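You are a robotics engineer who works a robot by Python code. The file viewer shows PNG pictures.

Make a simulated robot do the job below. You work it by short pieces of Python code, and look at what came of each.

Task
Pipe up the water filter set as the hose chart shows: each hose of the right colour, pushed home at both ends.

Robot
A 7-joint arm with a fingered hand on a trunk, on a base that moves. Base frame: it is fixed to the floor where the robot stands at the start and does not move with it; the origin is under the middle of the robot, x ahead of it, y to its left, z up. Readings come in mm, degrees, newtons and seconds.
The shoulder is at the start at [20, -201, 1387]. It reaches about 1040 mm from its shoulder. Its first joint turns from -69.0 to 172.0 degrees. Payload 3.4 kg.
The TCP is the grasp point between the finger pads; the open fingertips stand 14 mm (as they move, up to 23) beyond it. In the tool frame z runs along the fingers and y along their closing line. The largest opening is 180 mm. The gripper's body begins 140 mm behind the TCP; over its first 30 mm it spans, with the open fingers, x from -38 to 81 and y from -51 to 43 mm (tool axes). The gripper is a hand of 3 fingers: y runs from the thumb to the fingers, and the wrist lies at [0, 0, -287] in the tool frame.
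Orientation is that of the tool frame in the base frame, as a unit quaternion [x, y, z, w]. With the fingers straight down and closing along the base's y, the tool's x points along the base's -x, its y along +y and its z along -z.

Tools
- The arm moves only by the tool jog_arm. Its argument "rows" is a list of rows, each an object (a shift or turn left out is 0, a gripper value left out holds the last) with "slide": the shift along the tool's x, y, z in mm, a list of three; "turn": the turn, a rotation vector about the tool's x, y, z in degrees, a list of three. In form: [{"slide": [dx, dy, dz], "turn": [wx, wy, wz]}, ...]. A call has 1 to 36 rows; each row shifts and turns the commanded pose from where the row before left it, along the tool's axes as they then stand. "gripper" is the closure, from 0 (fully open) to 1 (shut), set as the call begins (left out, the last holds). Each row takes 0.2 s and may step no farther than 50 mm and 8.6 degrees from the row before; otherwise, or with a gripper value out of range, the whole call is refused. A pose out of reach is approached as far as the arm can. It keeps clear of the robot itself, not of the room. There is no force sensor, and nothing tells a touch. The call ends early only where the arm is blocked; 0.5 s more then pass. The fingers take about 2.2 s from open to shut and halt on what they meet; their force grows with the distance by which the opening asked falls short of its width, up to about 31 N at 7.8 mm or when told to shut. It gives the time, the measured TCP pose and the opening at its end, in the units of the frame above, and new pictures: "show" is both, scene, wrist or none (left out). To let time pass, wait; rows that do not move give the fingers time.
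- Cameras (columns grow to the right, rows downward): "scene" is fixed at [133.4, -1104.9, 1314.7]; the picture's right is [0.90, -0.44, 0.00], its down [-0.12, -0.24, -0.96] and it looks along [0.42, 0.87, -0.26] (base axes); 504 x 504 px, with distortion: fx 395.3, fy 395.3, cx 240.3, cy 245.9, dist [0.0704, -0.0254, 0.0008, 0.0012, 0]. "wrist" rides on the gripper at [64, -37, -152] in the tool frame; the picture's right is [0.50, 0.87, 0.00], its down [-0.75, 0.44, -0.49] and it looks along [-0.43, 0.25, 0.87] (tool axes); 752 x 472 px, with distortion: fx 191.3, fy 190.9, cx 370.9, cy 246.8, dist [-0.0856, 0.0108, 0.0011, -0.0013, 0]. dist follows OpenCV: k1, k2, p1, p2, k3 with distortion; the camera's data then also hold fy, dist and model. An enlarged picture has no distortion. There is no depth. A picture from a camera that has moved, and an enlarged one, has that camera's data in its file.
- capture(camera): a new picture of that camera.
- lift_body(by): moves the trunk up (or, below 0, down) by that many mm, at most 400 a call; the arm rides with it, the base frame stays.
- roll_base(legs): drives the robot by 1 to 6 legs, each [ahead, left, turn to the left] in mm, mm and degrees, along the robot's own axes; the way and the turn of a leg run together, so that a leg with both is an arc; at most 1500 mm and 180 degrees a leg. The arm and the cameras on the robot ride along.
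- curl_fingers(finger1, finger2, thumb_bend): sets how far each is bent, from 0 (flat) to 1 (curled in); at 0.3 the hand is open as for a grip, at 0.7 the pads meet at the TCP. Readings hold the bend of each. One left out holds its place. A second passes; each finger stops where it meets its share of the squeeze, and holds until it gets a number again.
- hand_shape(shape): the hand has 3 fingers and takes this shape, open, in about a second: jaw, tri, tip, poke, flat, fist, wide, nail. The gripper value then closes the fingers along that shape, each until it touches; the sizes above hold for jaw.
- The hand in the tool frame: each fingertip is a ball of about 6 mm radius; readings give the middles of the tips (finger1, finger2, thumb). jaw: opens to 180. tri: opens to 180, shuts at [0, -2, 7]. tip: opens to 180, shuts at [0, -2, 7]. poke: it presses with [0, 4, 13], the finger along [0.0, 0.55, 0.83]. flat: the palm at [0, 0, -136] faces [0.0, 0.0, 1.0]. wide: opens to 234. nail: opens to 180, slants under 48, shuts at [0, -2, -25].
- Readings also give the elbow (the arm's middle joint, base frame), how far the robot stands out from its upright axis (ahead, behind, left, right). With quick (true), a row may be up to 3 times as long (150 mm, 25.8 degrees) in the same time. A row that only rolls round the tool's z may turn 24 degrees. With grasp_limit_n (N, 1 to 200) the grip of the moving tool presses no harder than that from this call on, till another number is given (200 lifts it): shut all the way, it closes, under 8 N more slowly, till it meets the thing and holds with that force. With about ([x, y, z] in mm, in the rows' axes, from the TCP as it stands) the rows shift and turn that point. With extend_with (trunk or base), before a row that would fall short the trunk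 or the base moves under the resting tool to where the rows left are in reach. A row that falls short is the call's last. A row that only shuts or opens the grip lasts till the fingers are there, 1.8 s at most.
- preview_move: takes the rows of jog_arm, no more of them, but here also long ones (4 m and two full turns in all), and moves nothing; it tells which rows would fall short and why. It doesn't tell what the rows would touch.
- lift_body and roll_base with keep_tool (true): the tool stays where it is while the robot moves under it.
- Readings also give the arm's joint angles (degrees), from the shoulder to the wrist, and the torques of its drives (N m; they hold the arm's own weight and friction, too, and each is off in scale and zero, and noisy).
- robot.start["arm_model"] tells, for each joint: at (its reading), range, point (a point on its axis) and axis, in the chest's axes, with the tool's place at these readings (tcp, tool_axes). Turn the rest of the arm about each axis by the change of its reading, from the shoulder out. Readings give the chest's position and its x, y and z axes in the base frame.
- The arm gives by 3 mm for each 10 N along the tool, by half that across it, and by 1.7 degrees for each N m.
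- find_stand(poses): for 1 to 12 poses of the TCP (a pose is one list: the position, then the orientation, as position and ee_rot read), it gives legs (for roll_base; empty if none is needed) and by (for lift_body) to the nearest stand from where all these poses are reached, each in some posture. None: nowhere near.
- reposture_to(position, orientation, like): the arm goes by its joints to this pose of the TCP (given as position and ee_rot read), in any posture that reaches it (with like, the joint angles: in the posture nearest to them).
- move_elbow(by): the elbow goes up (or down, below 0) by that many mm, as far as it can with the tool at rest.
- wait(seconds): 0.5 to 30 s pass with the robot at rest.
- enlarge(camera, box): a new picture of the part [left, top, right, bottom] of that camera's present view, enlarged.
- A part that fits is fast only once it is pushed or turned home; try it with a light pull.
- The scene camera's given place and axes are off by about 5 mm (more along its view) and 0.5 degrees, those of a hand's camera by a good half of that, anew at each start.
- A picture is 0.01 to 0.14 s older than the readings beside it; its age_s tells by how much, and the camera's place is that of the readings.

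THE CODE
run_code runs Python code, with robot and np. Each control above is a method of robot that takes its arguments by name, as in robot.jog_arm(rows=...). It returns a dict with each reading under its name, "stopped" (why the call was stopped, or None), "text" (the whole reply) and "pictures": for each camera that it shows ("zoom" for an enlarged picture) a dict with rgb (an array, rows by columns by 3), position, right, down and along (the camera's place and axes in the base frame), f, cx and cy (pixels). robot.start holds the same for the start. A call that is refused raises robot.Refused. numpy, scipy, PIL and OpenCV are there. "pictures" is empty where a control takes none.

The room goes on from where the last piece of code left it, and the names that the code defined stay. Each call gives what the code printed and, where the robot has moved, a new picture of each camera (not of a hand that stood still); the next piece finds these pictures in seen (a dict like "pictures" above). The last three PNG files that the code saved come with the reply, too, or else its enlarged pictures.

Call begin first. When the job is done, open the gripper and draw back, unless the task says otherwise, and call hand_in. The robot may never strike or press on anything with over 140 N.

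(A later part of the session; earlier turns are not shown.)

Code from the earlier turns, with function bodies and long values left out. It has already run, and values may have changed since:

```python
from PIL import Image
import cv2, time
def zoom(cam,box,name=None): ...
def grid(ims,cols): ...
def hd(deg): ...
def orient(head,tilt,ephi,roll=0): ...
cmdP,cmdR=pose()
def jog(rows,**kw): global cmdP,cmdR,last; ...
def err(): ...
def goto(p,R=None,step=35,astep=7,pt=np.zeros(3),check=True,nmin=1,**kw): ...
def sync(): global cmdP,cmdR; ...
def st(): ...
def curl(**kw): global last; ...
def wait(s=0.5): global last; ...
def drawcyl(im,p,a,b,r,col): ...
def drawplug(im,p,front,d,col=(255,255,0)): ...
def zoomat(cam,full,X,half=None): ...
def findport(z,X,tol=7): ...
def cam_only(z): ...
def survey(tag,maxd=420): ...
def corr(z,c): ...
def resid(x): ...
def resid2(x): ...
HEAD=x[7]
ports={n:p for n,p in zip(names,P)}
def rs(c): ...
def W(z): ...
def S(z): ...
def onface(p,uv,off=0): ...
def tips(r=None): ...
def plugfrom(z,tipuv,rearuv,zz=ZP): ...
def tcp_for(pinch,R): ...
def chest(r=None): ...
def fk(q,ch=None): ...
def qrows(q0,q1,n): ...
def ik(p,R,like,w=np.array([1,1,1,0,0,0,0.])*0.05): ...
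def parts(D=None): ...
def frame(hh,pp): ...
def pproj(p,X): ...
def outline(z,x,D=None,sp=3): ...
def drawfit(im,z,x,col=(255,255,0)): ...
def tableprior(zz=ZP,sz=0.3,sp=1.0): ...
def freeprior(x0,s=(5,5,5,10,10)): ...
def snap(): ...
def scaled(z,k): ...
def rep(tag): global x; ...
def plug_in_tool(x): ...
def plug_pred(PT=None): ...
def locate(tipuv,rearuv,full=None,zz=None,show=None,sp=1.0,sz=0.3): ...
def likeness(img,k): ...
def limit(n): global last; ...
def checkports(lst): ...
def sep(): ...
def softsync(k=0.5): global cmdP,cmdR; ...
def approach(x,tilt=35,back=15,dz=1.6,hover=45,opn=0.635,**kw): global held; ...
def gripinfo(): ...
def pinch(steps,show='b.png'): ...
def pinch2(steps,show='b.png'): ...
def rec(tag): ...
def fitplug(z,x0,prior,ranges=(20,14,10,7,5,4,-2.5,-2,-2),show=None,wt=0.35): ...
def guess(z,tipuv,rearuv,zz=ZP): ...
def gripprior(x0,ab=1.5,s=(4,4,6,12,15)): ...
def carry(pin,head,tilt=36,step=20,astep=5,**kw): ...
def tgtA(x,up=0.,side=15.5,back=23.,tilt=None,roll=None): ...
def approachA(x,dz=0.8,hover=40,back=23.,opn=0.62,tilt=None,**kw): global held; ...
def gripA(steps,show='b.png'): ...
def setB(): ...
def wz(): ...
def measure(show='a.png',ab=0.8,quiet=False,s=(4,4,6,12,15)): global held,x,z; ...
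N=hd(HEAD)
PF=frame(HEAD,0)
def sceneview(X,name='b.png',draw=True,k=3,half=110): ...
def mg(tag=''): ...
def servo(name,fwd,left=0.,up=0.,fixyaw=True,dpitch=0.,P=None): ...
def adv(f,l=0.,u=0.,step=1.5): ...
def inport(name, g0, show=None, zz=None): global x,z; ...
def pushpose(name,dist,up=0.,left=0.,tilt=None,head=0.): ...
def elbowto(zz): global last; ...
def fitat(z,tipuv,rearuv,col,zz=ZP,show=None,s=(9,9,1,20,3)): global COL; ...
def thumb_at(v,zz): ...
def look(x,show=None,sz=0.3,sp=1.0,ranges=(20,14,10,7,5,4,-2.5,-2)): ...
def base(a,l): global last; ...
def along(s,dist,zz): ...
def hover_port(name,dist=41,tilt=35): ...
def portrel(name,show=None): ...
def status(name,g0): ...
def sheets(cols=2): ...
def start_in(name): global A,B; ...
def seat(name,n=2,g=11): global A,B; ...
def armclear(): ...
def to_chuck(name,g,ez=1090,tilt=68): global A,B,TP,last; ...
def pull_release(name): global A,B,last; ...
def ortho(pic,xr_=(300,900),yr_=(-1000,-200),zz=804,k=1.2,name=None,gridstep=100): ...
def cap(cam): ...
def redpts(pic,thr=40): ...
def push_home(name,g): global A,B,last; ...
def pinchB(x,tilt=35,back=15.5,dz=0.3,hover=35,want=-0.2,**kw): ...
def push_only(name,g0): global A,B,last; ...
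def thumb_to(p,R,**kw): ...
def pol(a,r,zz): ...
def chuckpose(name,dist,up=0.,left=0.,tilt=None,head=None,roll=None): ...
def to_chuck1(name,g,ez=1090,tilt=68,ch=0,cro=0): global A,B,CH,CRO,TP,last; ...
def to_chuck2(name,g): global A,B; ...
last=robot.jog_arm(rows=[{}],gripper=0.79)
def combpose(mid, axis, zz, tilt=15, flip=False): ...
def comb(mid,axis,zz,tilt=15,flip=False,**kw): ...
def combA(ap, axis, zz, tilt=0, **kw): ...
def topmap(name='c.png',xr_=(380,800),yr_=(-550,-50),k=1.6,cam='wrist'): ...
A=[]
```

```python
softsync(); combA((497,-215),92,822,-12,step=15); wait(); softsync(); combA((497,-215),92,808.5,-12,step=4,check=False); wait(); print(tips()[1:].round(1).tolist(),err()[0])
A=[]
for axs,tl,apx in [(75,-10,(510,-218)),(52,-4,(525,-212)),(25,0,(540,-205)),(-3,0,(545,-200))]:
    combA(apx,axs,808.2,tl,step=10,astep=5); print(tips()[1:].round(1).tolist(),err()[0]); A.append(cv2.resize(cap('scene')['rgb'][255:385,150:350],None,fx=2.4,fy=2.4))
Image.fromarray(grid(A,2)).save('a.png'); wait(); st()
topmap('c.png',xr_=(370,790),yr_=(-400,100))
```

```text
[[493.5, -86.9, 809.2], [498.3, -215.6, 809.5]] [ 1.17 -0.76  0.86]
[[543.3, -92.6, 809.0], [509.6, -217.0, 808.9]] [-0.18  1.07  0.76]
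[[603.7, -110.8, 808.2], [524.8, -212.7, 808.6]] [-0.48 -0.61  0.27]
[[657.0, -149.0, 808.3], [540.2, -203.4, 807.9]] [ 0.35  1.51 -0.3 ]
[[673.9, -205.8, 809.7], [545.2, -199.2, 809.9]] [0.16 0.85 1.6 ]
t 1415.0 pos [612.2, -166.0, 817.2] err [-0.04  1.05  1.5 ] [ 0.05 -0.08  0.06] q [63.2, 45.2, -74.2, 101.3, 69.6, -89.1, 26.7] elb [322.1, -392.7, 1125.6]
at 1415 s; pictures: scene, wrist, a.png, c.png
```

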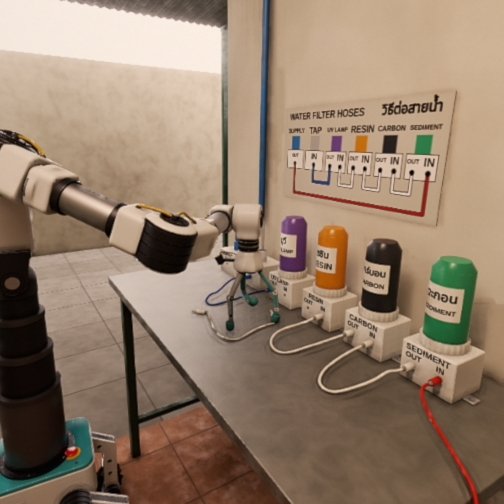

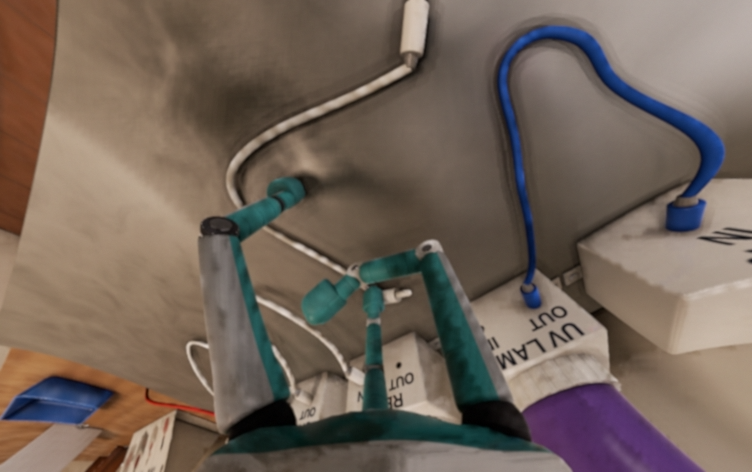

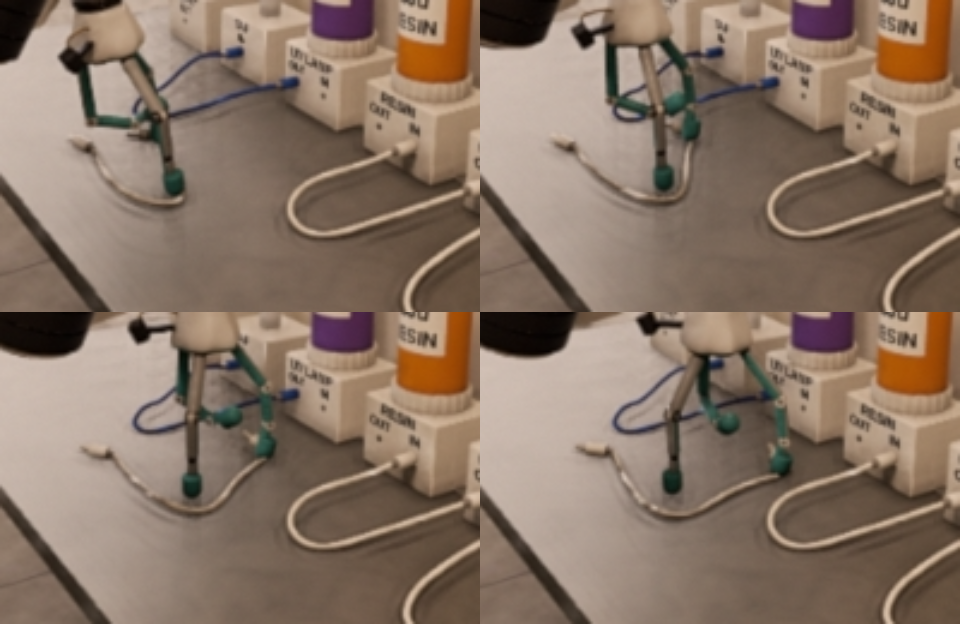

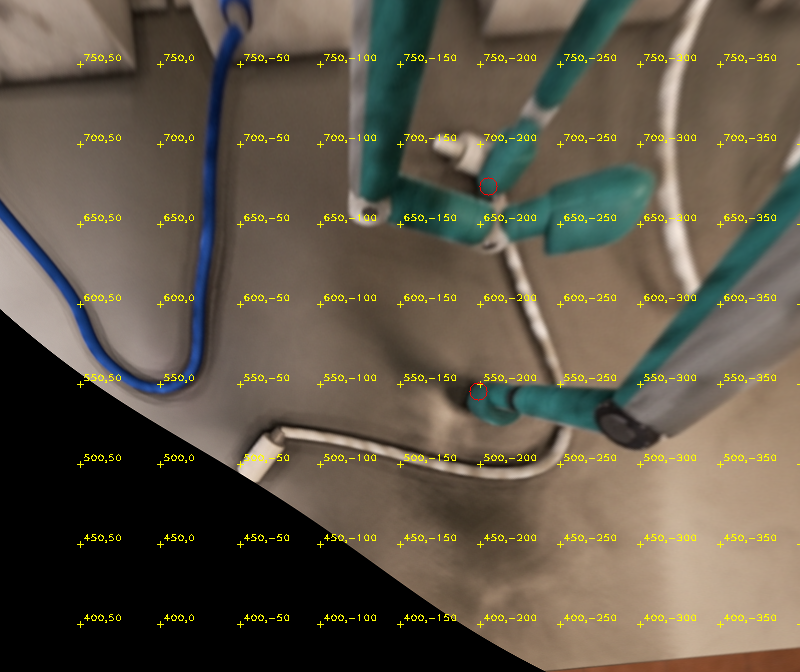

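```python
goto(cmdP+[-3,3,30],step=15); combA((530,-217),103,840,-12,astep=8); wait(); softsync(); combA((530,-217),103,808.5,-12,step=8,check=False); wait(); print(tips()[1:].round(1).tolist(),err()[0])
A=[]
for axs,tl,apx in [(75,-8,(530,-224)),(55,-4,(530,-227)),(38,0,(530,-227))]:
    combA(apx,axs,808.2,tl,step=10,astep=5); print(tips()[1:].round(1).tolist(),err()[0]); A.append(cv2.resize(cap('scene')['rgb'][255:385,150:350],None,fx=2.4,fy=2.4))
combA((448,-230),38,808.2,0,step=10); wait(); A.append(cv2.resize(cap('scene')['rgb'][255:385,150:350],None,fx=2.4,fy=2.4))
Image.fromarray(grid(A,2)).save('b.png'); st()
goto(cmdP+[4,2,50],step=15); curl(finger2=0.635,thumb_bend=0.635)
carry([540,-215,880],70,20,astep=8); carry([592,-228,860],18,35,astep=8); wait(); st()
checkports(['reo','uvi'])
z=W(zoom('wrist',[290,150,450,250],'a.png'))
```

```text
[[501.2, -91.8, 808.1], [530.1, -217.3, 808.7]] [ 0.15 -0.28 -0.06]
[[563.3, -99.1, 808.8], [530.5, -223.6, 808.4]] [0.21 0.2  0.44]
[[603.2, -120.8, 807.8], [529.7, -226.6, 807.5]] [-0.63  0.37 -0.54]
[[631.1, -148.3, 807.8], [529.8, -227.8, 807.9]] [-0.33 -0.78 -0.2 ]
t 1430.7 pos [476.2, -162.0, 816.1] err [-0.93 -0.98  0.4 ] [0.06 0.22 0.1 ] q [57.8, 58.2, -77.6, 127.5, 66.1, -87.6, 0.0] elb [255.3, -448.4, 1133.9]
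t 1437.7 pos [593.3, -229.1, 871.5] err [-0.94 -1.81  0.95] [ 0.26 -0.14 -0.02] q [40.5, 74.5, -64.9, 127.9, 39.7, -51.4, 106.0] elb [148.5, -503.1, 1164.3]
{'reo': array([-0.01,  0.08, -1.15]), 'uvi': array([-0.05,  0.49, -1.38])}
at 1438 s; pictures: scene, wrist, b.png, a.png
```

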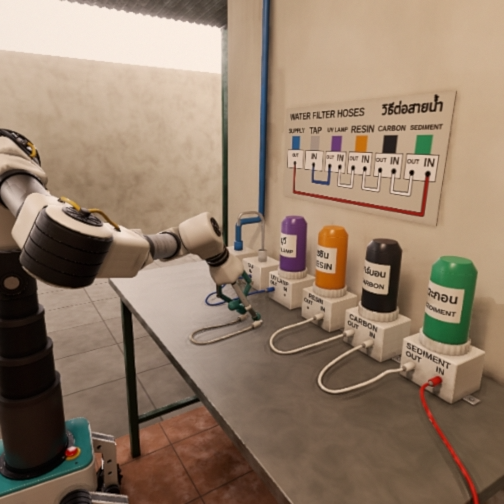

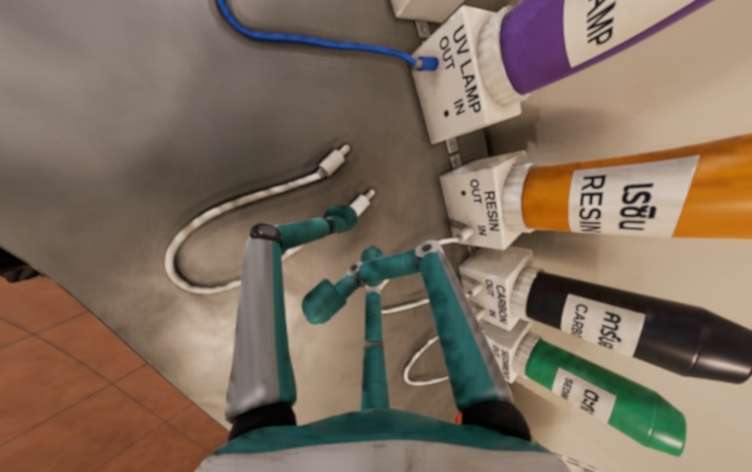

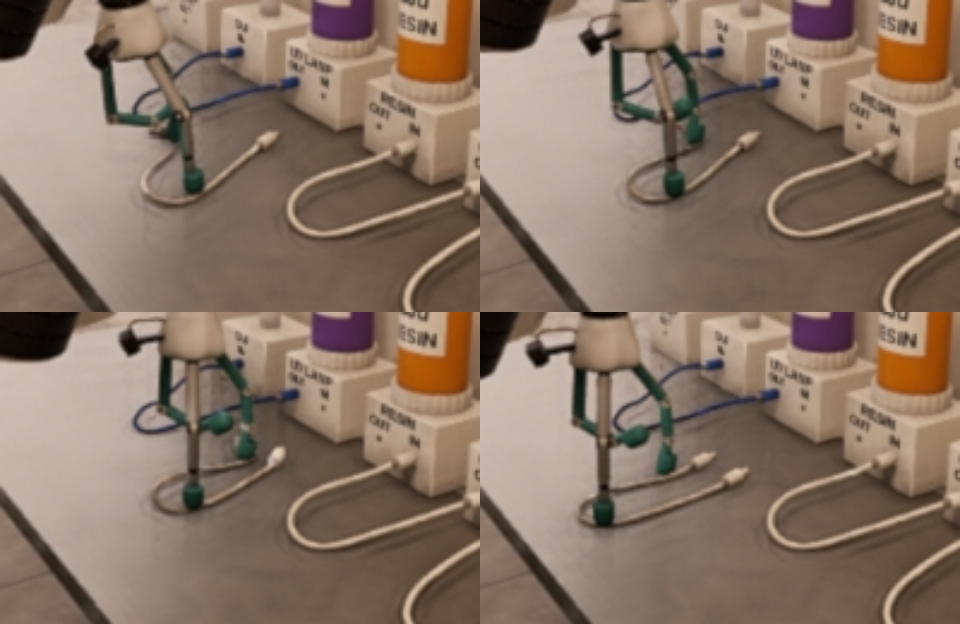

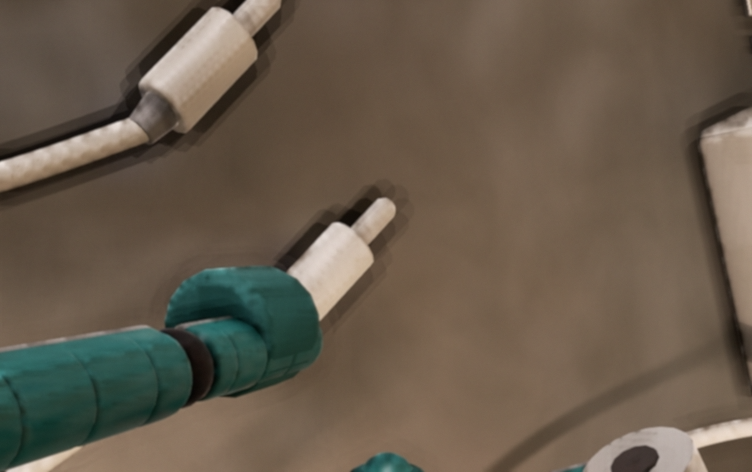

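```python
x=fitat(z,(393,201),(297,300),'white',show='b.png'); x[2]=808; x[4]=0.5
pinchB(x,back=16.5,hover=25)
carry(ports['reo']-100*N+[0,6,-24],HEAD+6,35,step=8,astep=4,check=False); mg()
carry(ports['reo']-60*N+[0,0,-14],HEAD,35,step=8,astep=4,check=False)
carry(ports['reo']-44*N+[0,0,-2],HEAD,35,step=7,astep=4,check=False); wait(); mg('hover')
servo('reo',-6); mg(); P,tip=portrel('reo')
```

```text
white [ 628.27 -200.52  808.02   25.76   -0.1 ] {'n': 92, 'of': 112, 'med': 0.17}
look [ 631.31 -200.56  808.02   26.01    0.46] {'n': 167, 'of': 174, 'med': 0.09}
look [ 629.62 -201.09  808.02   26.13    0.46] {'n': 176, 'of': 182, 'med': 0.1}
look [ 628.23 -200.95  807.99   28.18    0.33] {'n': 161, 'of': 185, 'med': 0.21}
tips in plug frame [[-16.4, -14.6, -0.7], [-15.3, 15.2, -0.3]]
t 1445.0 pos [616.6, -206.7, 818.0] err [-0.24  0.68 -0.75] [0.06 0.12 0.15] q [42.4, 69.0, -69.7, 119.4, 41.9, -44.7, 95.0] elb [176.1, -487.8, 1136.6]
  tips [[-14.5, -13.3, 0.4], [-12.5, 14.0, 1.0]] z [808.4 809. ] errz 0.5
  tips [[-16.0, -13.4, -0.4], [-15.8, 11.7, -0.0]] z [807.5 808. ] errz 0.9
Traceback (most recent call last):
  File "code173", line 2, in <module>
    pinchB(x,back=16.5,hover=25)
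    ~~~~~~^^^^^^^^^^^^^^^^^^^^^^
  File "code127", line 9, in pinchB
    curl(finger2=0.67,thumb_bend=0.67); curl(finger2=0.68,thumb_bend=0.677); wait(0.5); measure(None,quiet=True)
                                                                                        ~~~~~~~^^^^^^^^^^^^^^^^^
  File "code67", line 12, in measure
    if info['n']<40 or sep()<18: raise RuntimeError('plug not in grip? %s sep %s'%(info,sep()))
                                 ^^^^^^^^^^^^^^^^^^^^^^^^^^^^^^^^^^^^^^^^^^^^^^^^^^^^^^^^^^^^^^
RuntimeError: plug not in grip? {'n': 30, 'of': 186, 'med': 0.39} sep 24.6
at 1452 s; pictures: scene, wrist, b.png, a.png
```

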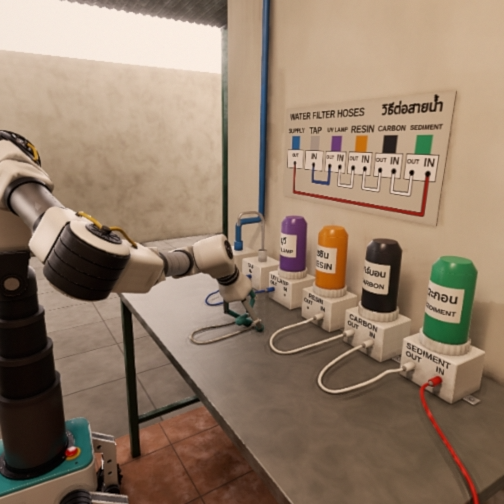

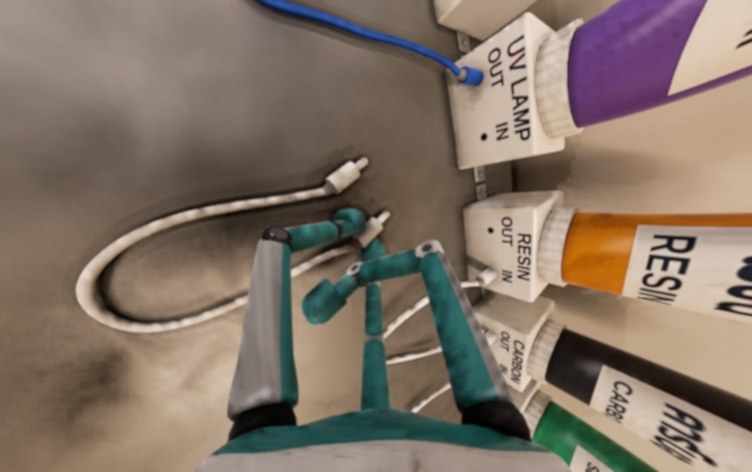

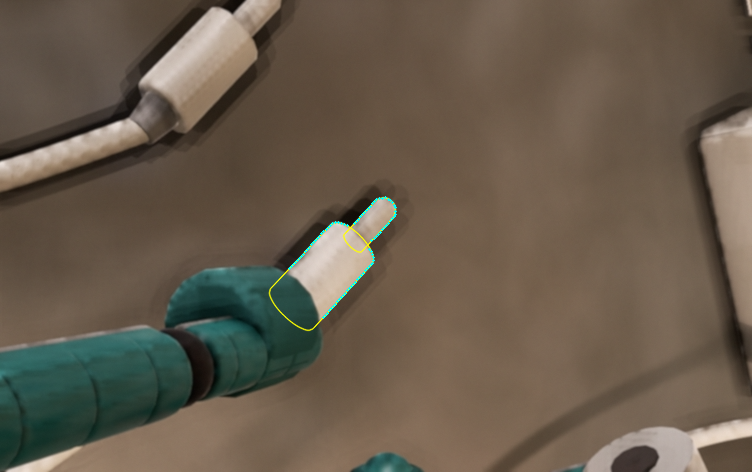

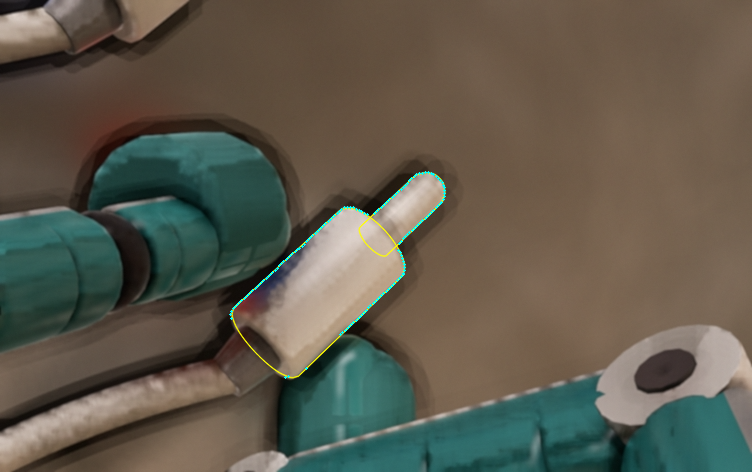

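```python
z=wz(); Image.fromarray(z['rgb']).save('a.png'); print(last['bend'],sep(),tips()[1:].round(1))
```

```text
[1.0, 0.67, 0.67] 24.6 [[ 621.4 -219.4  807.5]
 [ 609.3 -198.   808.1]]
at 1452 s; pictures: a.png
```

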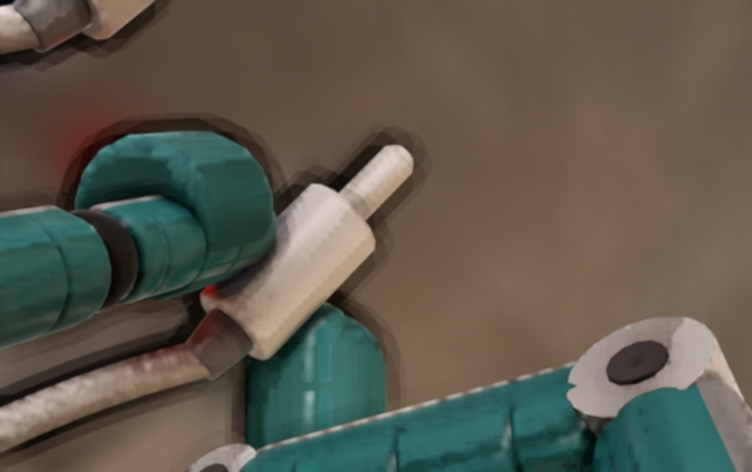

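```python
x=fitat(z,(408,149),(232,335),'white',show='b.png'); held=plug_in_tool(x); gripinfo()
curl(finger2=0.69,thumb_bend=0.68); wait(0.5); mg(); goto(cmdP+[0,0,6],check=False,step=3); mg('lifted')
carry(ports['reo']-100*N+[0,6,-24],HEAD+6,35,step=8,astep=4,check=False); mg()
carry(ports['reo']-60*N+[0,0,-14],HEAD,35,step=8,astep=4,check=False)
carry(ports['reo']-44*N+[0,0,-2],HEAD,35,step=7,astep=4,check=False); wait(); mg('hover')
servo('reo',-6); mg(); P,tip=portrel('reo')
```

```text
white [ 627.96 -196.47  808.     30.49    0.02] {'n': 123, 'of': 188, 'med': 0.32}
  back 17.1 above -0.4 side -4.1 sep 24.6
 t 1453.7 plug [ 629.73 -196.85  807.     30.97    0.21] {'n': 116, 'of': 186, 'med': 0.2} tool [ 7.05  1.37 18.69] tilt 35.1 az 24.3
  back 16.5 above 0.8 side -2.3 sep 23.4
lifted t 1454.5 plug [ 630.62 -198.8   812.09   29.84    1.89] {'n': 125, 'of': 187, 'med': 0.26} tool [ 7.42  2.02 18.18] tilt 33.5 az 25.7
  back 17.0 above 0.3 side -2.5 sep 24.2
 t 1456.8 plug [ 694.78 -230.69  816.19   15.87    2.36] {'n': 130, 'of': 186, 'med': 0.22} tool [ 8.39  4.17 18.69] tilt 32.9 az 24.6
  back 18.8 above -0.1 side -0.7 sep 24.2
hover t 1460.2 plug [ 749.05 -232.76  839.85   10.76    6.52] {'n': 127, 'of': 189, 'med': 0.26} tool [ 7.67  2.82 16.89] tilt 28.2 az 23.9
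  back 16.8 above 0.5 side -1.4 sep 24.2
port seen [0.93 0.26 0.  ] tip rel (fwd,left,up) [-10.19   3.25   1.16] yaw 5.4 pitch 6.5
 t 1462.7 plug [ 752.75 -234.23  839.13    5.87    7.61] {'n': 126, 'of': 192, 'med': 0.31} tool [ 7.98  2.18 17.12] tilt 27.1 az 23.5
  back 16.9 above 1.0 side -2.1 sep 24.2
port seen [0.07 0.36 0.  ] tip rel (fwd,left,up) [-5.75 -0.03  0.74] yaw 0.5 pitch 7.6
at 1463 s; pictures: scene, wrist, b.png, a.png
```

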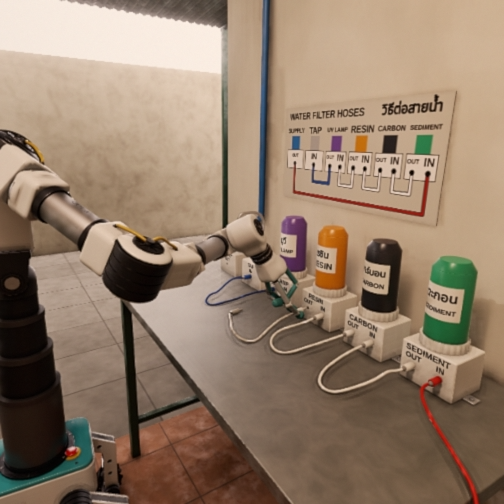

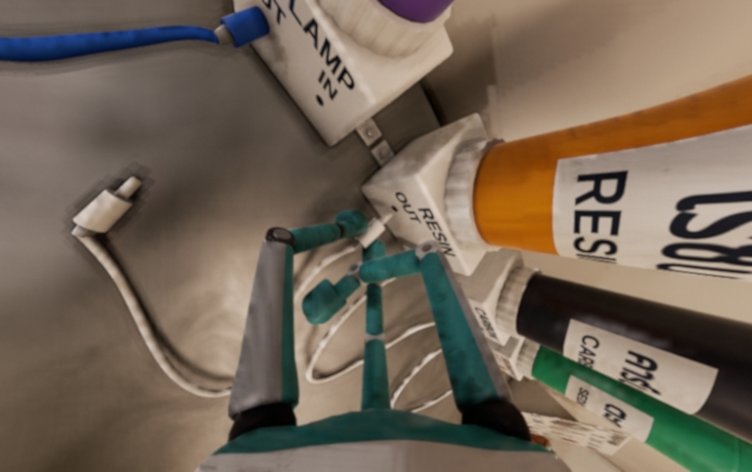

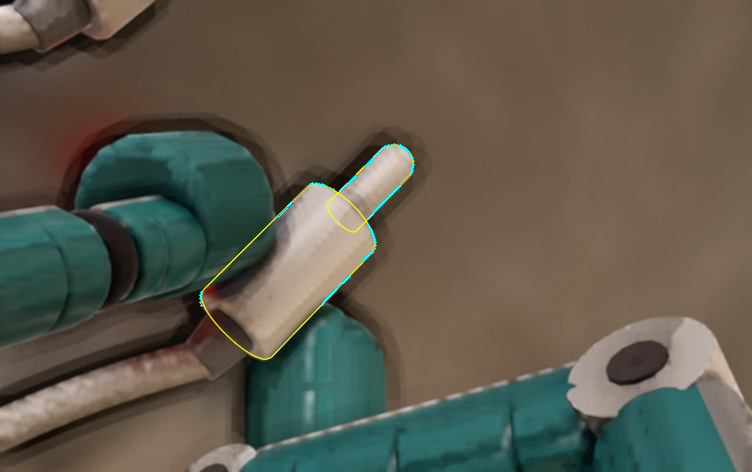

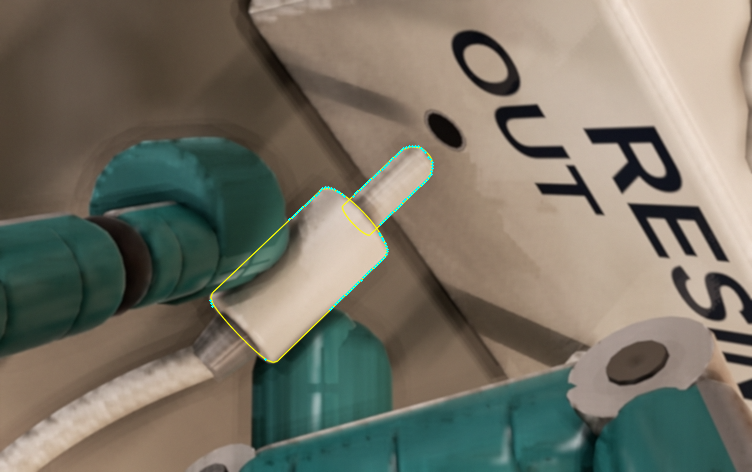

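```python
g=start_in('reo')
```

```text
port seen [0.07 0.36 0.  ] tip rel (fwd,left,up) [-5.75 -0.03  0.74] yaw 0.5 pitch 7.6
gap 16.8 58 0.94 tips [[-32.6, -12.8, -4.6], [-30.3, 11.2, -4.1]] err [ 1.8  0.7 -0.6] tq [19.3, 8.17, 10.21, 3.69]
gap 14.0 60 0.88 tips [[-31.7, -12.6, -3.2], [-29.5, 11.5, -2.7]] err [-0.4  0.9  0. ] tq [19.22, 7.91, 10.18, 3.67]
gap 12.5 64 0.47 tips [[-28.1, -14.7, -2.2], [-25.9, 9.3, -1.7]] err [ 0.7 -1.2 -0.6] tq [20.0, 6.98, 10.71, 3.32]
gap 11.3 63 0.43 tips [[-27.6, -10.6, -1.8], [-25.2, 12.0, 0.2]] err [-1.   1.4  0.1] tq [21.25, 7.67, 11.32, 3.57]
at 1474 s; pictures: scene, wrist, a.png, b.png
```

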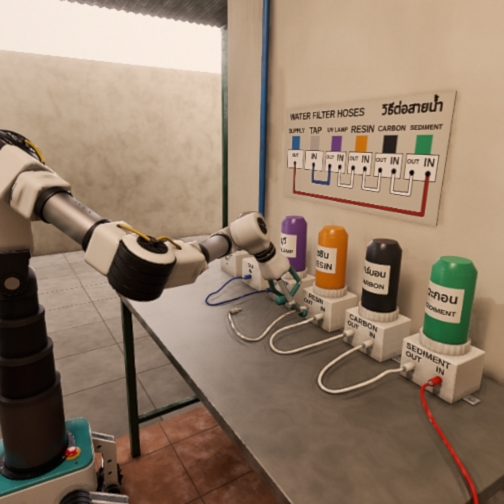

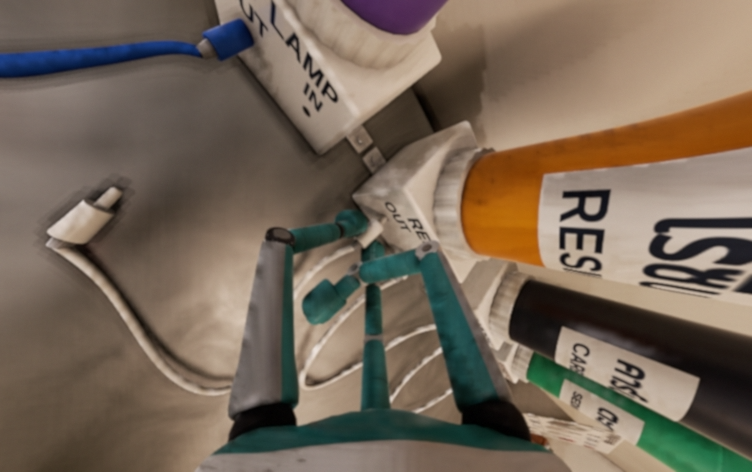

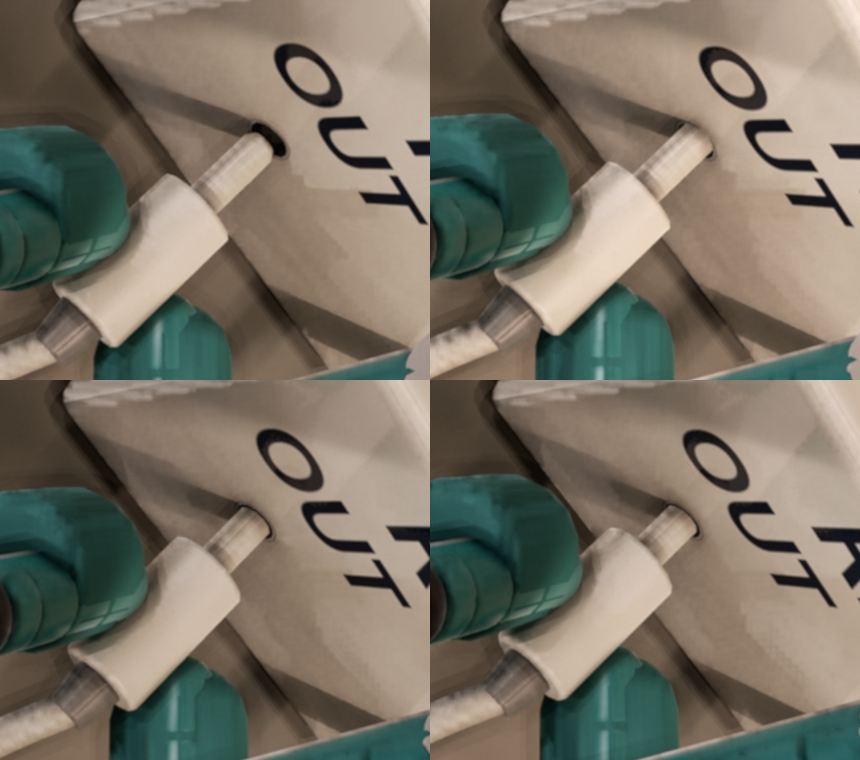

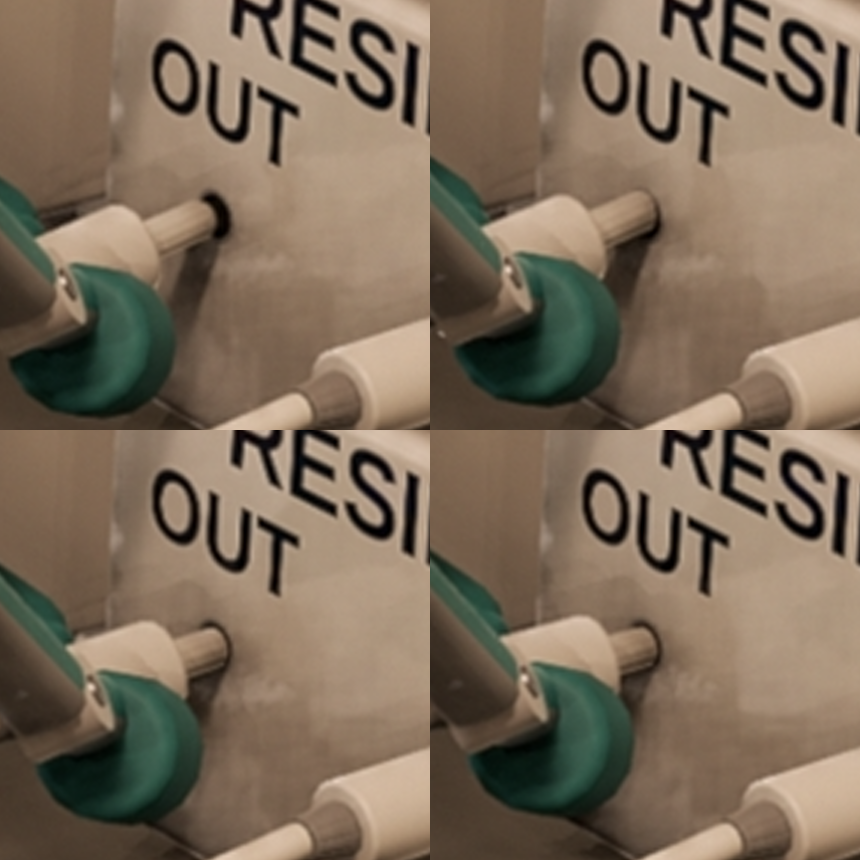

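```python
g=seat('reo',n=2)
if g<12: 
    g0=g; g=to_chuck1('reo',g0); g=to_chuck2('reo',g0+0.3)
```

```text
gap 9.1 59 0.29 tips [[-26.6, -12.3, -0.6], [-23.2, 11.0, 0.7]] err [-1.5  0.4  0.6] tq [22.16, 6.57, 11.65, 3.29]
gap 9.6 52 0.47 tips [[-24.8, -11.7, -3.1], [-20.9, 11.1, -1.0]] err [-1.7  0.5 -1.1] tq [22.17, 6.34, 11.61, 3.15]
gap 8.9 105 0.19 tips [[-25.0, -17.0, -1.3], [-22.0, 18.0, -2.3]] err [ 0.1 -0.2 -0.8] tq [20.08, 7.38, 10.08, 3.55]
gap 9.0 104 0.21 tips [[-25.0, -17.0, -1.2], [-22.0, 18.0, -2.2]] err [ 0.1 -0.2 -0.7] tq [20.12, 6.98, 10.07, 3.52]
arm pts z [1091. 1033. 1004.  983.] x [185. 276. 465. 516.] q [34.8, 62.1, -67.7, 103.6, -24.7, -34.8, 156.8]
gap 13.5 112 0.4 tips [[-19.4, 1.2, 42.9], [-33.7, -21.4, 8.2], [-33.0, 23.4, 7.4]] err [ 0.1  0.5 -0.2] tq [14.49, 12.75, 8.95, 4.55]
arm pts z [1023.  967.  952.  931.] x [164. 261. 473. 524.] q [21.0, 52.3, -51.0, 95.3, -27.6, -28.0, 147.8]
gap 11.7 131 0.48 tips [[-18.5, 1.1, 22.0], [-32.1, -21.0, -12.7], [-32.4, 23.2, -13.6]] err [-0.1  0.4 -0.1] tq [13.77, 11.98, 8.34, 4.96]
plug at grip [-30.2   1.1  -1.3] centre [-27.8   0.4  -1.1]
at 1493 s; pictures: scene, wrist, a.png, b.png
```

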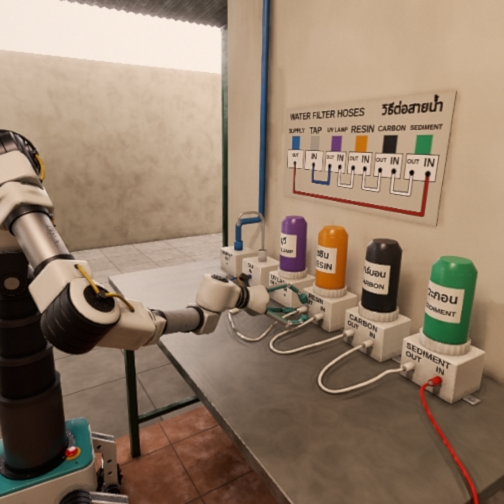

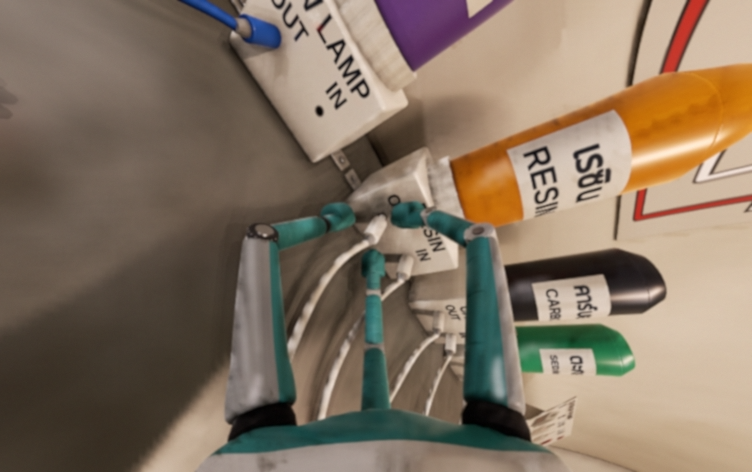

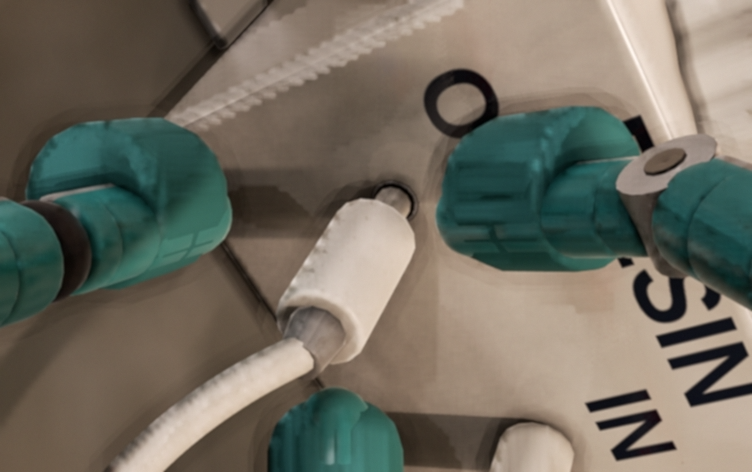

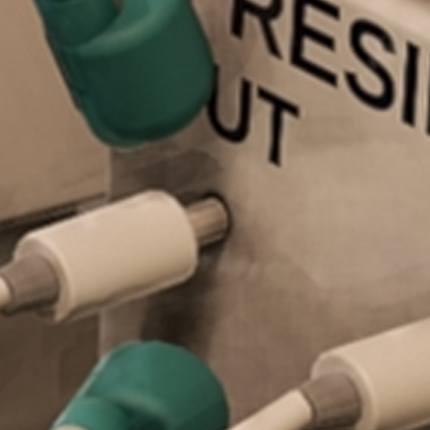

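```python
goto(cmdP+PF@np.array([-1.3,0.2,0]),check=False)
g=push_home('reo',10.8); armclear()
```

```text
gap 12.3 44 0.15 tips [[-27.0, 1.5, 10.0], [-31.7, -10.9, -6.3], [-32.4, 7.8, -4.6]] err [-0.1  0.1  0.7] tq [11.74, 11.85, 7.44, 4.41]
radial 10.9
  pushed 4.0 moved 0.0 err -3.4 [13.05, 11.85, 7.94, 3.02]
  pushed 8.0 moved 5.0 err -2.4 [14.31, 12.43, 8.62, 3.46]
  pushed 10.5 moved 5.7 err -4.2 [14.66, 11.91, 9.28, 2.62]
  pushed 13.0 moved 6.9 err -5.5 [16.08, 10.67, 9.36, 2.61]
  pushed 15.5 moved 10.3 err -4.6 [15.75, 10.55, 8.78, 2.34]
  pushed 18.0 moved 11.5 err -5.9 [15.84, 10.68, 8.78, 2.5]
  pushed 20.5 moved 11.8 err -8.1 [17.29, 10.64, 9.78, 2.24]
  pushed 23.0 moved 13.6 err -8.7 [18.0, 9.09, 10.25, 2.03]
gap -0.7 28 0.1 tips [[-13.6, 2.2, 10.3], [-18.9, -9.3, -6.4], [-18.3, 10.2, -2.0]] err [-8.7  2.1  2.1] tq [18.0, 9.09, 10.25, 2.03]
arm pts z [1021.  966.  954.  934.] x [174. 272. 487. 538.] q [23.1, 50.5, -51.6, 92.9, -26.0, -27.3, 145.9]
at 1508 s; pictures: scene, wrist, a.png, b.png
```

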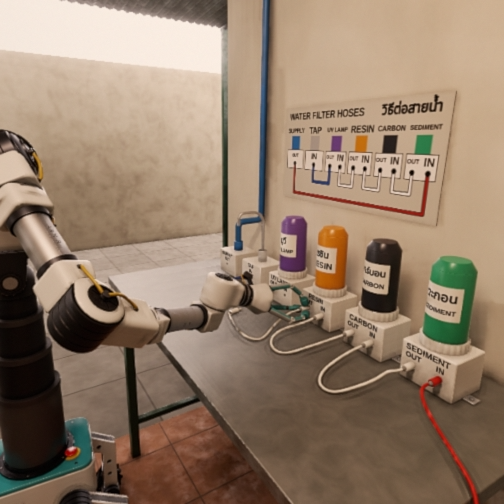

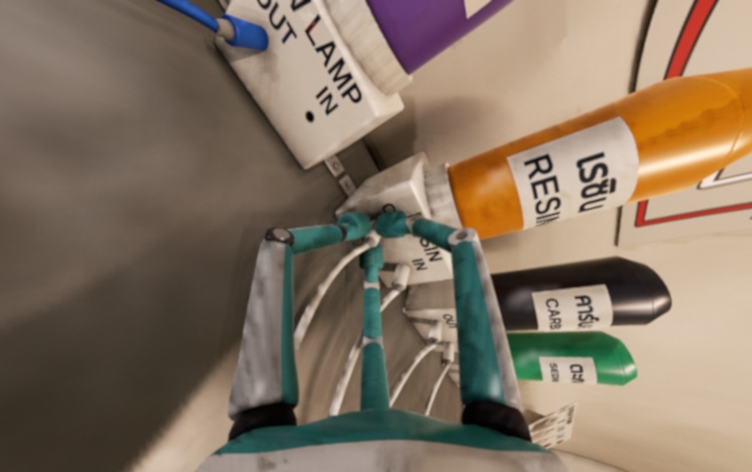

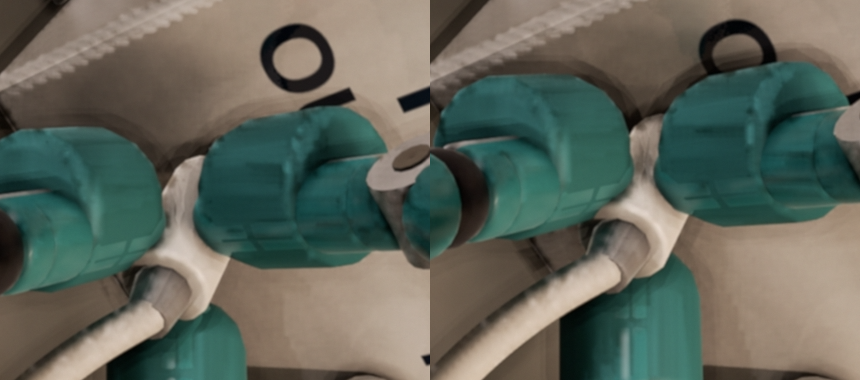

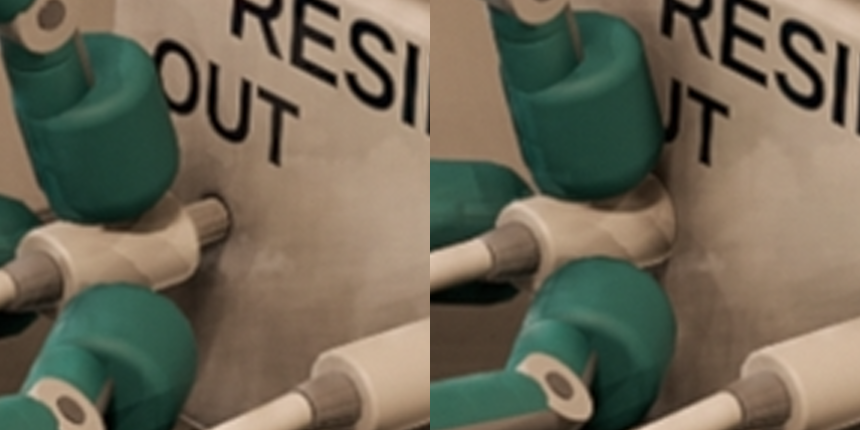

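```python
print(pull_release('reo'))
sync(); goto([690,-200,930],orient(HEAD,45,30)); goto([620,-200,920],orient(HEAD,35,30)); setB(); st()
base(0,110)
carry([555,-137,860],5,35); wait(); checkports(['uvi'])
z=W(zoom('wrist',[290,150,450,250],'c.png'))
```

```text
gap -3.0 35 0.13 tips [[-15.3, 1.1, 11.0], [-21.1, -10.5, -5.8], [-19.8, 7.9, -1.7]] err [0.7 0.8 2.7] tq [11.62, 12.94, 7.52, 2.85]
gap -0.8 121 0.19 tips [[-9.2, 0.0, 21.1], [-23.7, -22.7, -13.3], [-22.1, 21.5, -12.7]] err [ 1.1 -0.7 -0.3] tq [13.95, 12.54, 8.61, 4.83]
(np.float64(-2.9847282452754103), np.float64(-0.810128441730761))
[1.0, 0.63, 0.63]
t 1526.3 pos [620.6, -200.8, 920.1] err [ 0.6 -0.8  0.1] [-0.26 -0.11 -0.19] q [49.1, 65.8, -65.6, 130.1, 37.1, -70.5, 121.2] elb [205.4, -476.6, 1140.9]
[30.9, 174.0, 0.2] None
t 1528.3 pos [621.7, -83.9, 922.3] err [0. 0. 0.] [0. 0. 0.] q [48.4, 67.3, -65.3, 129.7, 37.7, -68.4, 120.7] elb [198.2, -369.4, 1149.1]
{'uvi': array([-0.42,  4.49,  0.6 ])}
at 1530 s; pictures: scene, wrist, a.png, b.png, c.png
```

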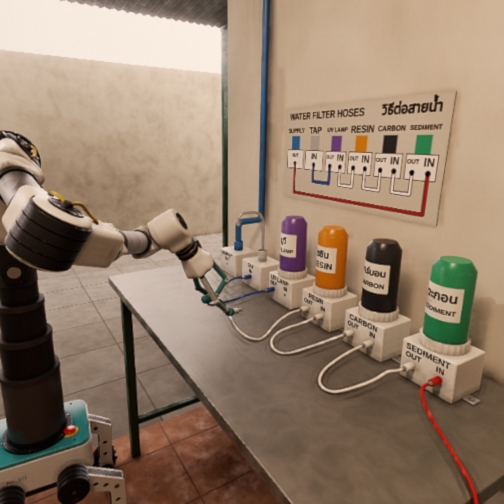

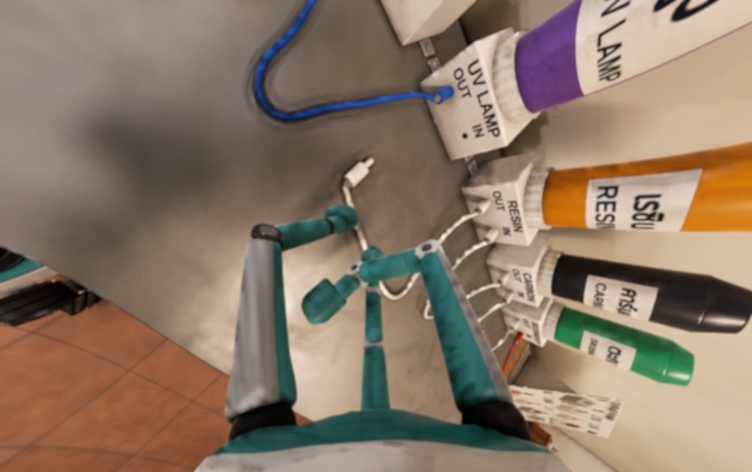

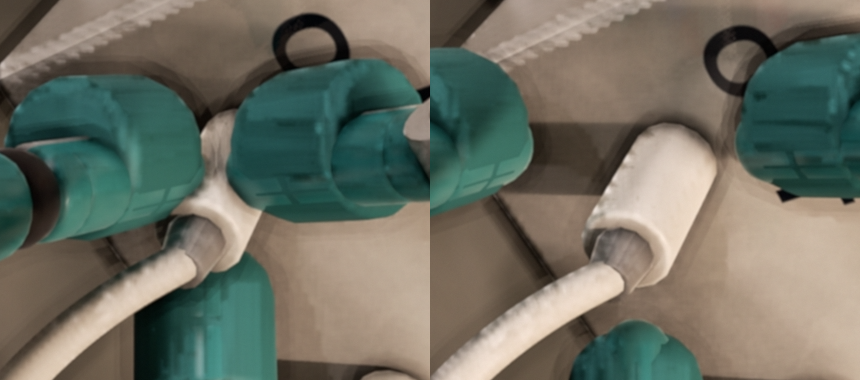

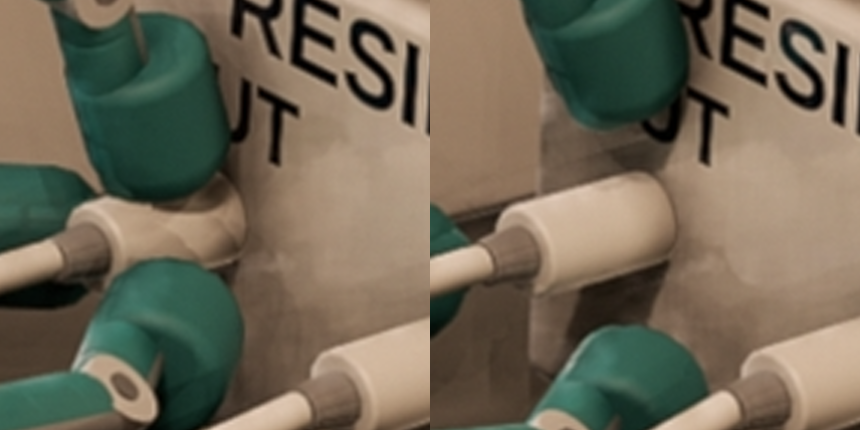

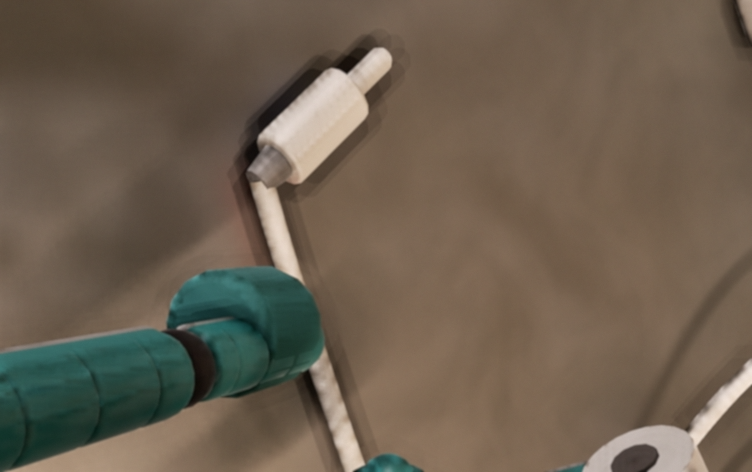

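```python
x=fitat(z,(388,52),(278,163),'white',show='b.png'); x[2]=808; x[4]=0.5
pinchB(x,back=15,hover=25)
checkports(['uvi'])
carry(ports['uvi']-125*N+[0,12,-25],HEAD+10,35,step=8,astep=4,check=False); mg()
carry(ports['uvi']-80*N+[0,8,-22],HEAD+8,35,step=8,astep=4,check=False); mg()
carry(ports['uvi']-52*N+[0,0,-14],HEAD,35,step=8,astep=4,check=False)
carry(ports['uvi']-46*N+[0,0,-2],HEAD,35,step=7,astep=4,check=False); wait(); mg('hover')
servo('uvi',-6); mg(); P,tip=portrel('uvi')
```

```text
white [611.89 -93.7  808.65  12.57   0.22] {'n': 117, 'of': 117, 'med': 0.3}
look [613.16 -98.86 808.05  12.78   0.36] {'n': 173, 'of': 176, 'med': 0.12}
look [611.04 -97.8  808.08  12.67   0.34] {'n': 180, 'of': 184, 'med': 0.11}
look [615.32 -99.05 808.22  10.43   0.38] {'n': 172, 'of': 179, 'med': 0.34}
tips in plug frame [[-18.1, -15.5, 0.3], [-19.1, 15.8, 0.5]]
t 1541.5 pos [599.7, -101.3, 819.8] err [ 1.1  -0.69  0.98] [ 0.03 -0.05  0.33] q [38.2, 68.3, -69.9, 123.6, 26.9, -52.2, 116.9] elb [169.2, -376.6, 1127.6]
  tips [[-17.2, -15.6, 0.8], [-18.1, 10.9, 0.9]] z [809.  809.1] errz 0.4
  tips [[-19.1, -13.3, -0.3], [-20.4, 11.8, -0.2]] z [807.9 808.1] errz 0.1
lifted t 1551.0 plug [616.49 -94.71 810.95  14.95  -0.97] {'n': 136, 'of': 184, 'med': 0.12} tool [ 8.96  0.46 20.89] tilt 36.5 az 27.4
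  back 20.7 above 0.6 side -0.8 sep 24.8
{'uvi': array([-0.04,  0.41,  0.55])}
 t 1552.9 plug [ 658.16 -113.12  812.82   21.85   -2.43] {'n': 132, 'of': 186, 'med': 0.25} tool [ 9.36 -1.23 20.51] tilt 37.2 az 21.8
  back 19.5 above 1.2 side -0.9 sep 24.6
 t 1554.8 plug [ 704.15 -114.01  816.55   20.29   -1.55] {'n': 136, 'of': 185, 'med': 0.16} tool [10.15 -0.63 19.73] tilt 36.4 az 21.0
  back 19.8 above 0.2 side -0.4 sep 24.6
hover t 1557.2 plug [ 738.38 -120.39  835.52   12.27   -1.79] {'n': 138, 'of': 186, 'med': 0.2} tool [ 9.63 -1.39 20.11] tilt 36.5 az 21.3
  back 19.4 above 1.0 side -0.9 sep 24.6
port seen [0.37 1.26 0.  ] tip rel (fwd,left,up) [-9.67  5.67 -5.52] yaw 6.9 pitch -1.8
 t 1559.1 plug [ 743.22 -126.06  841.18    5.84   -1.09] {'n': 142, 'of': 186, 'med': 0.14} tool [ 9.66  0.69 19.55] tilt 36.1 az 21.0
  back 19.7 above 0.2 side 1.1 sep 24.6
port seen [ 0.77 -0.65  0.  ] tip rel (fwd,left,up) [-5.66 -0.33  0.35] yaw 0.5 pitch -1.1
at 1559 s; pictures: scene, wrist, b.png, a.png
```

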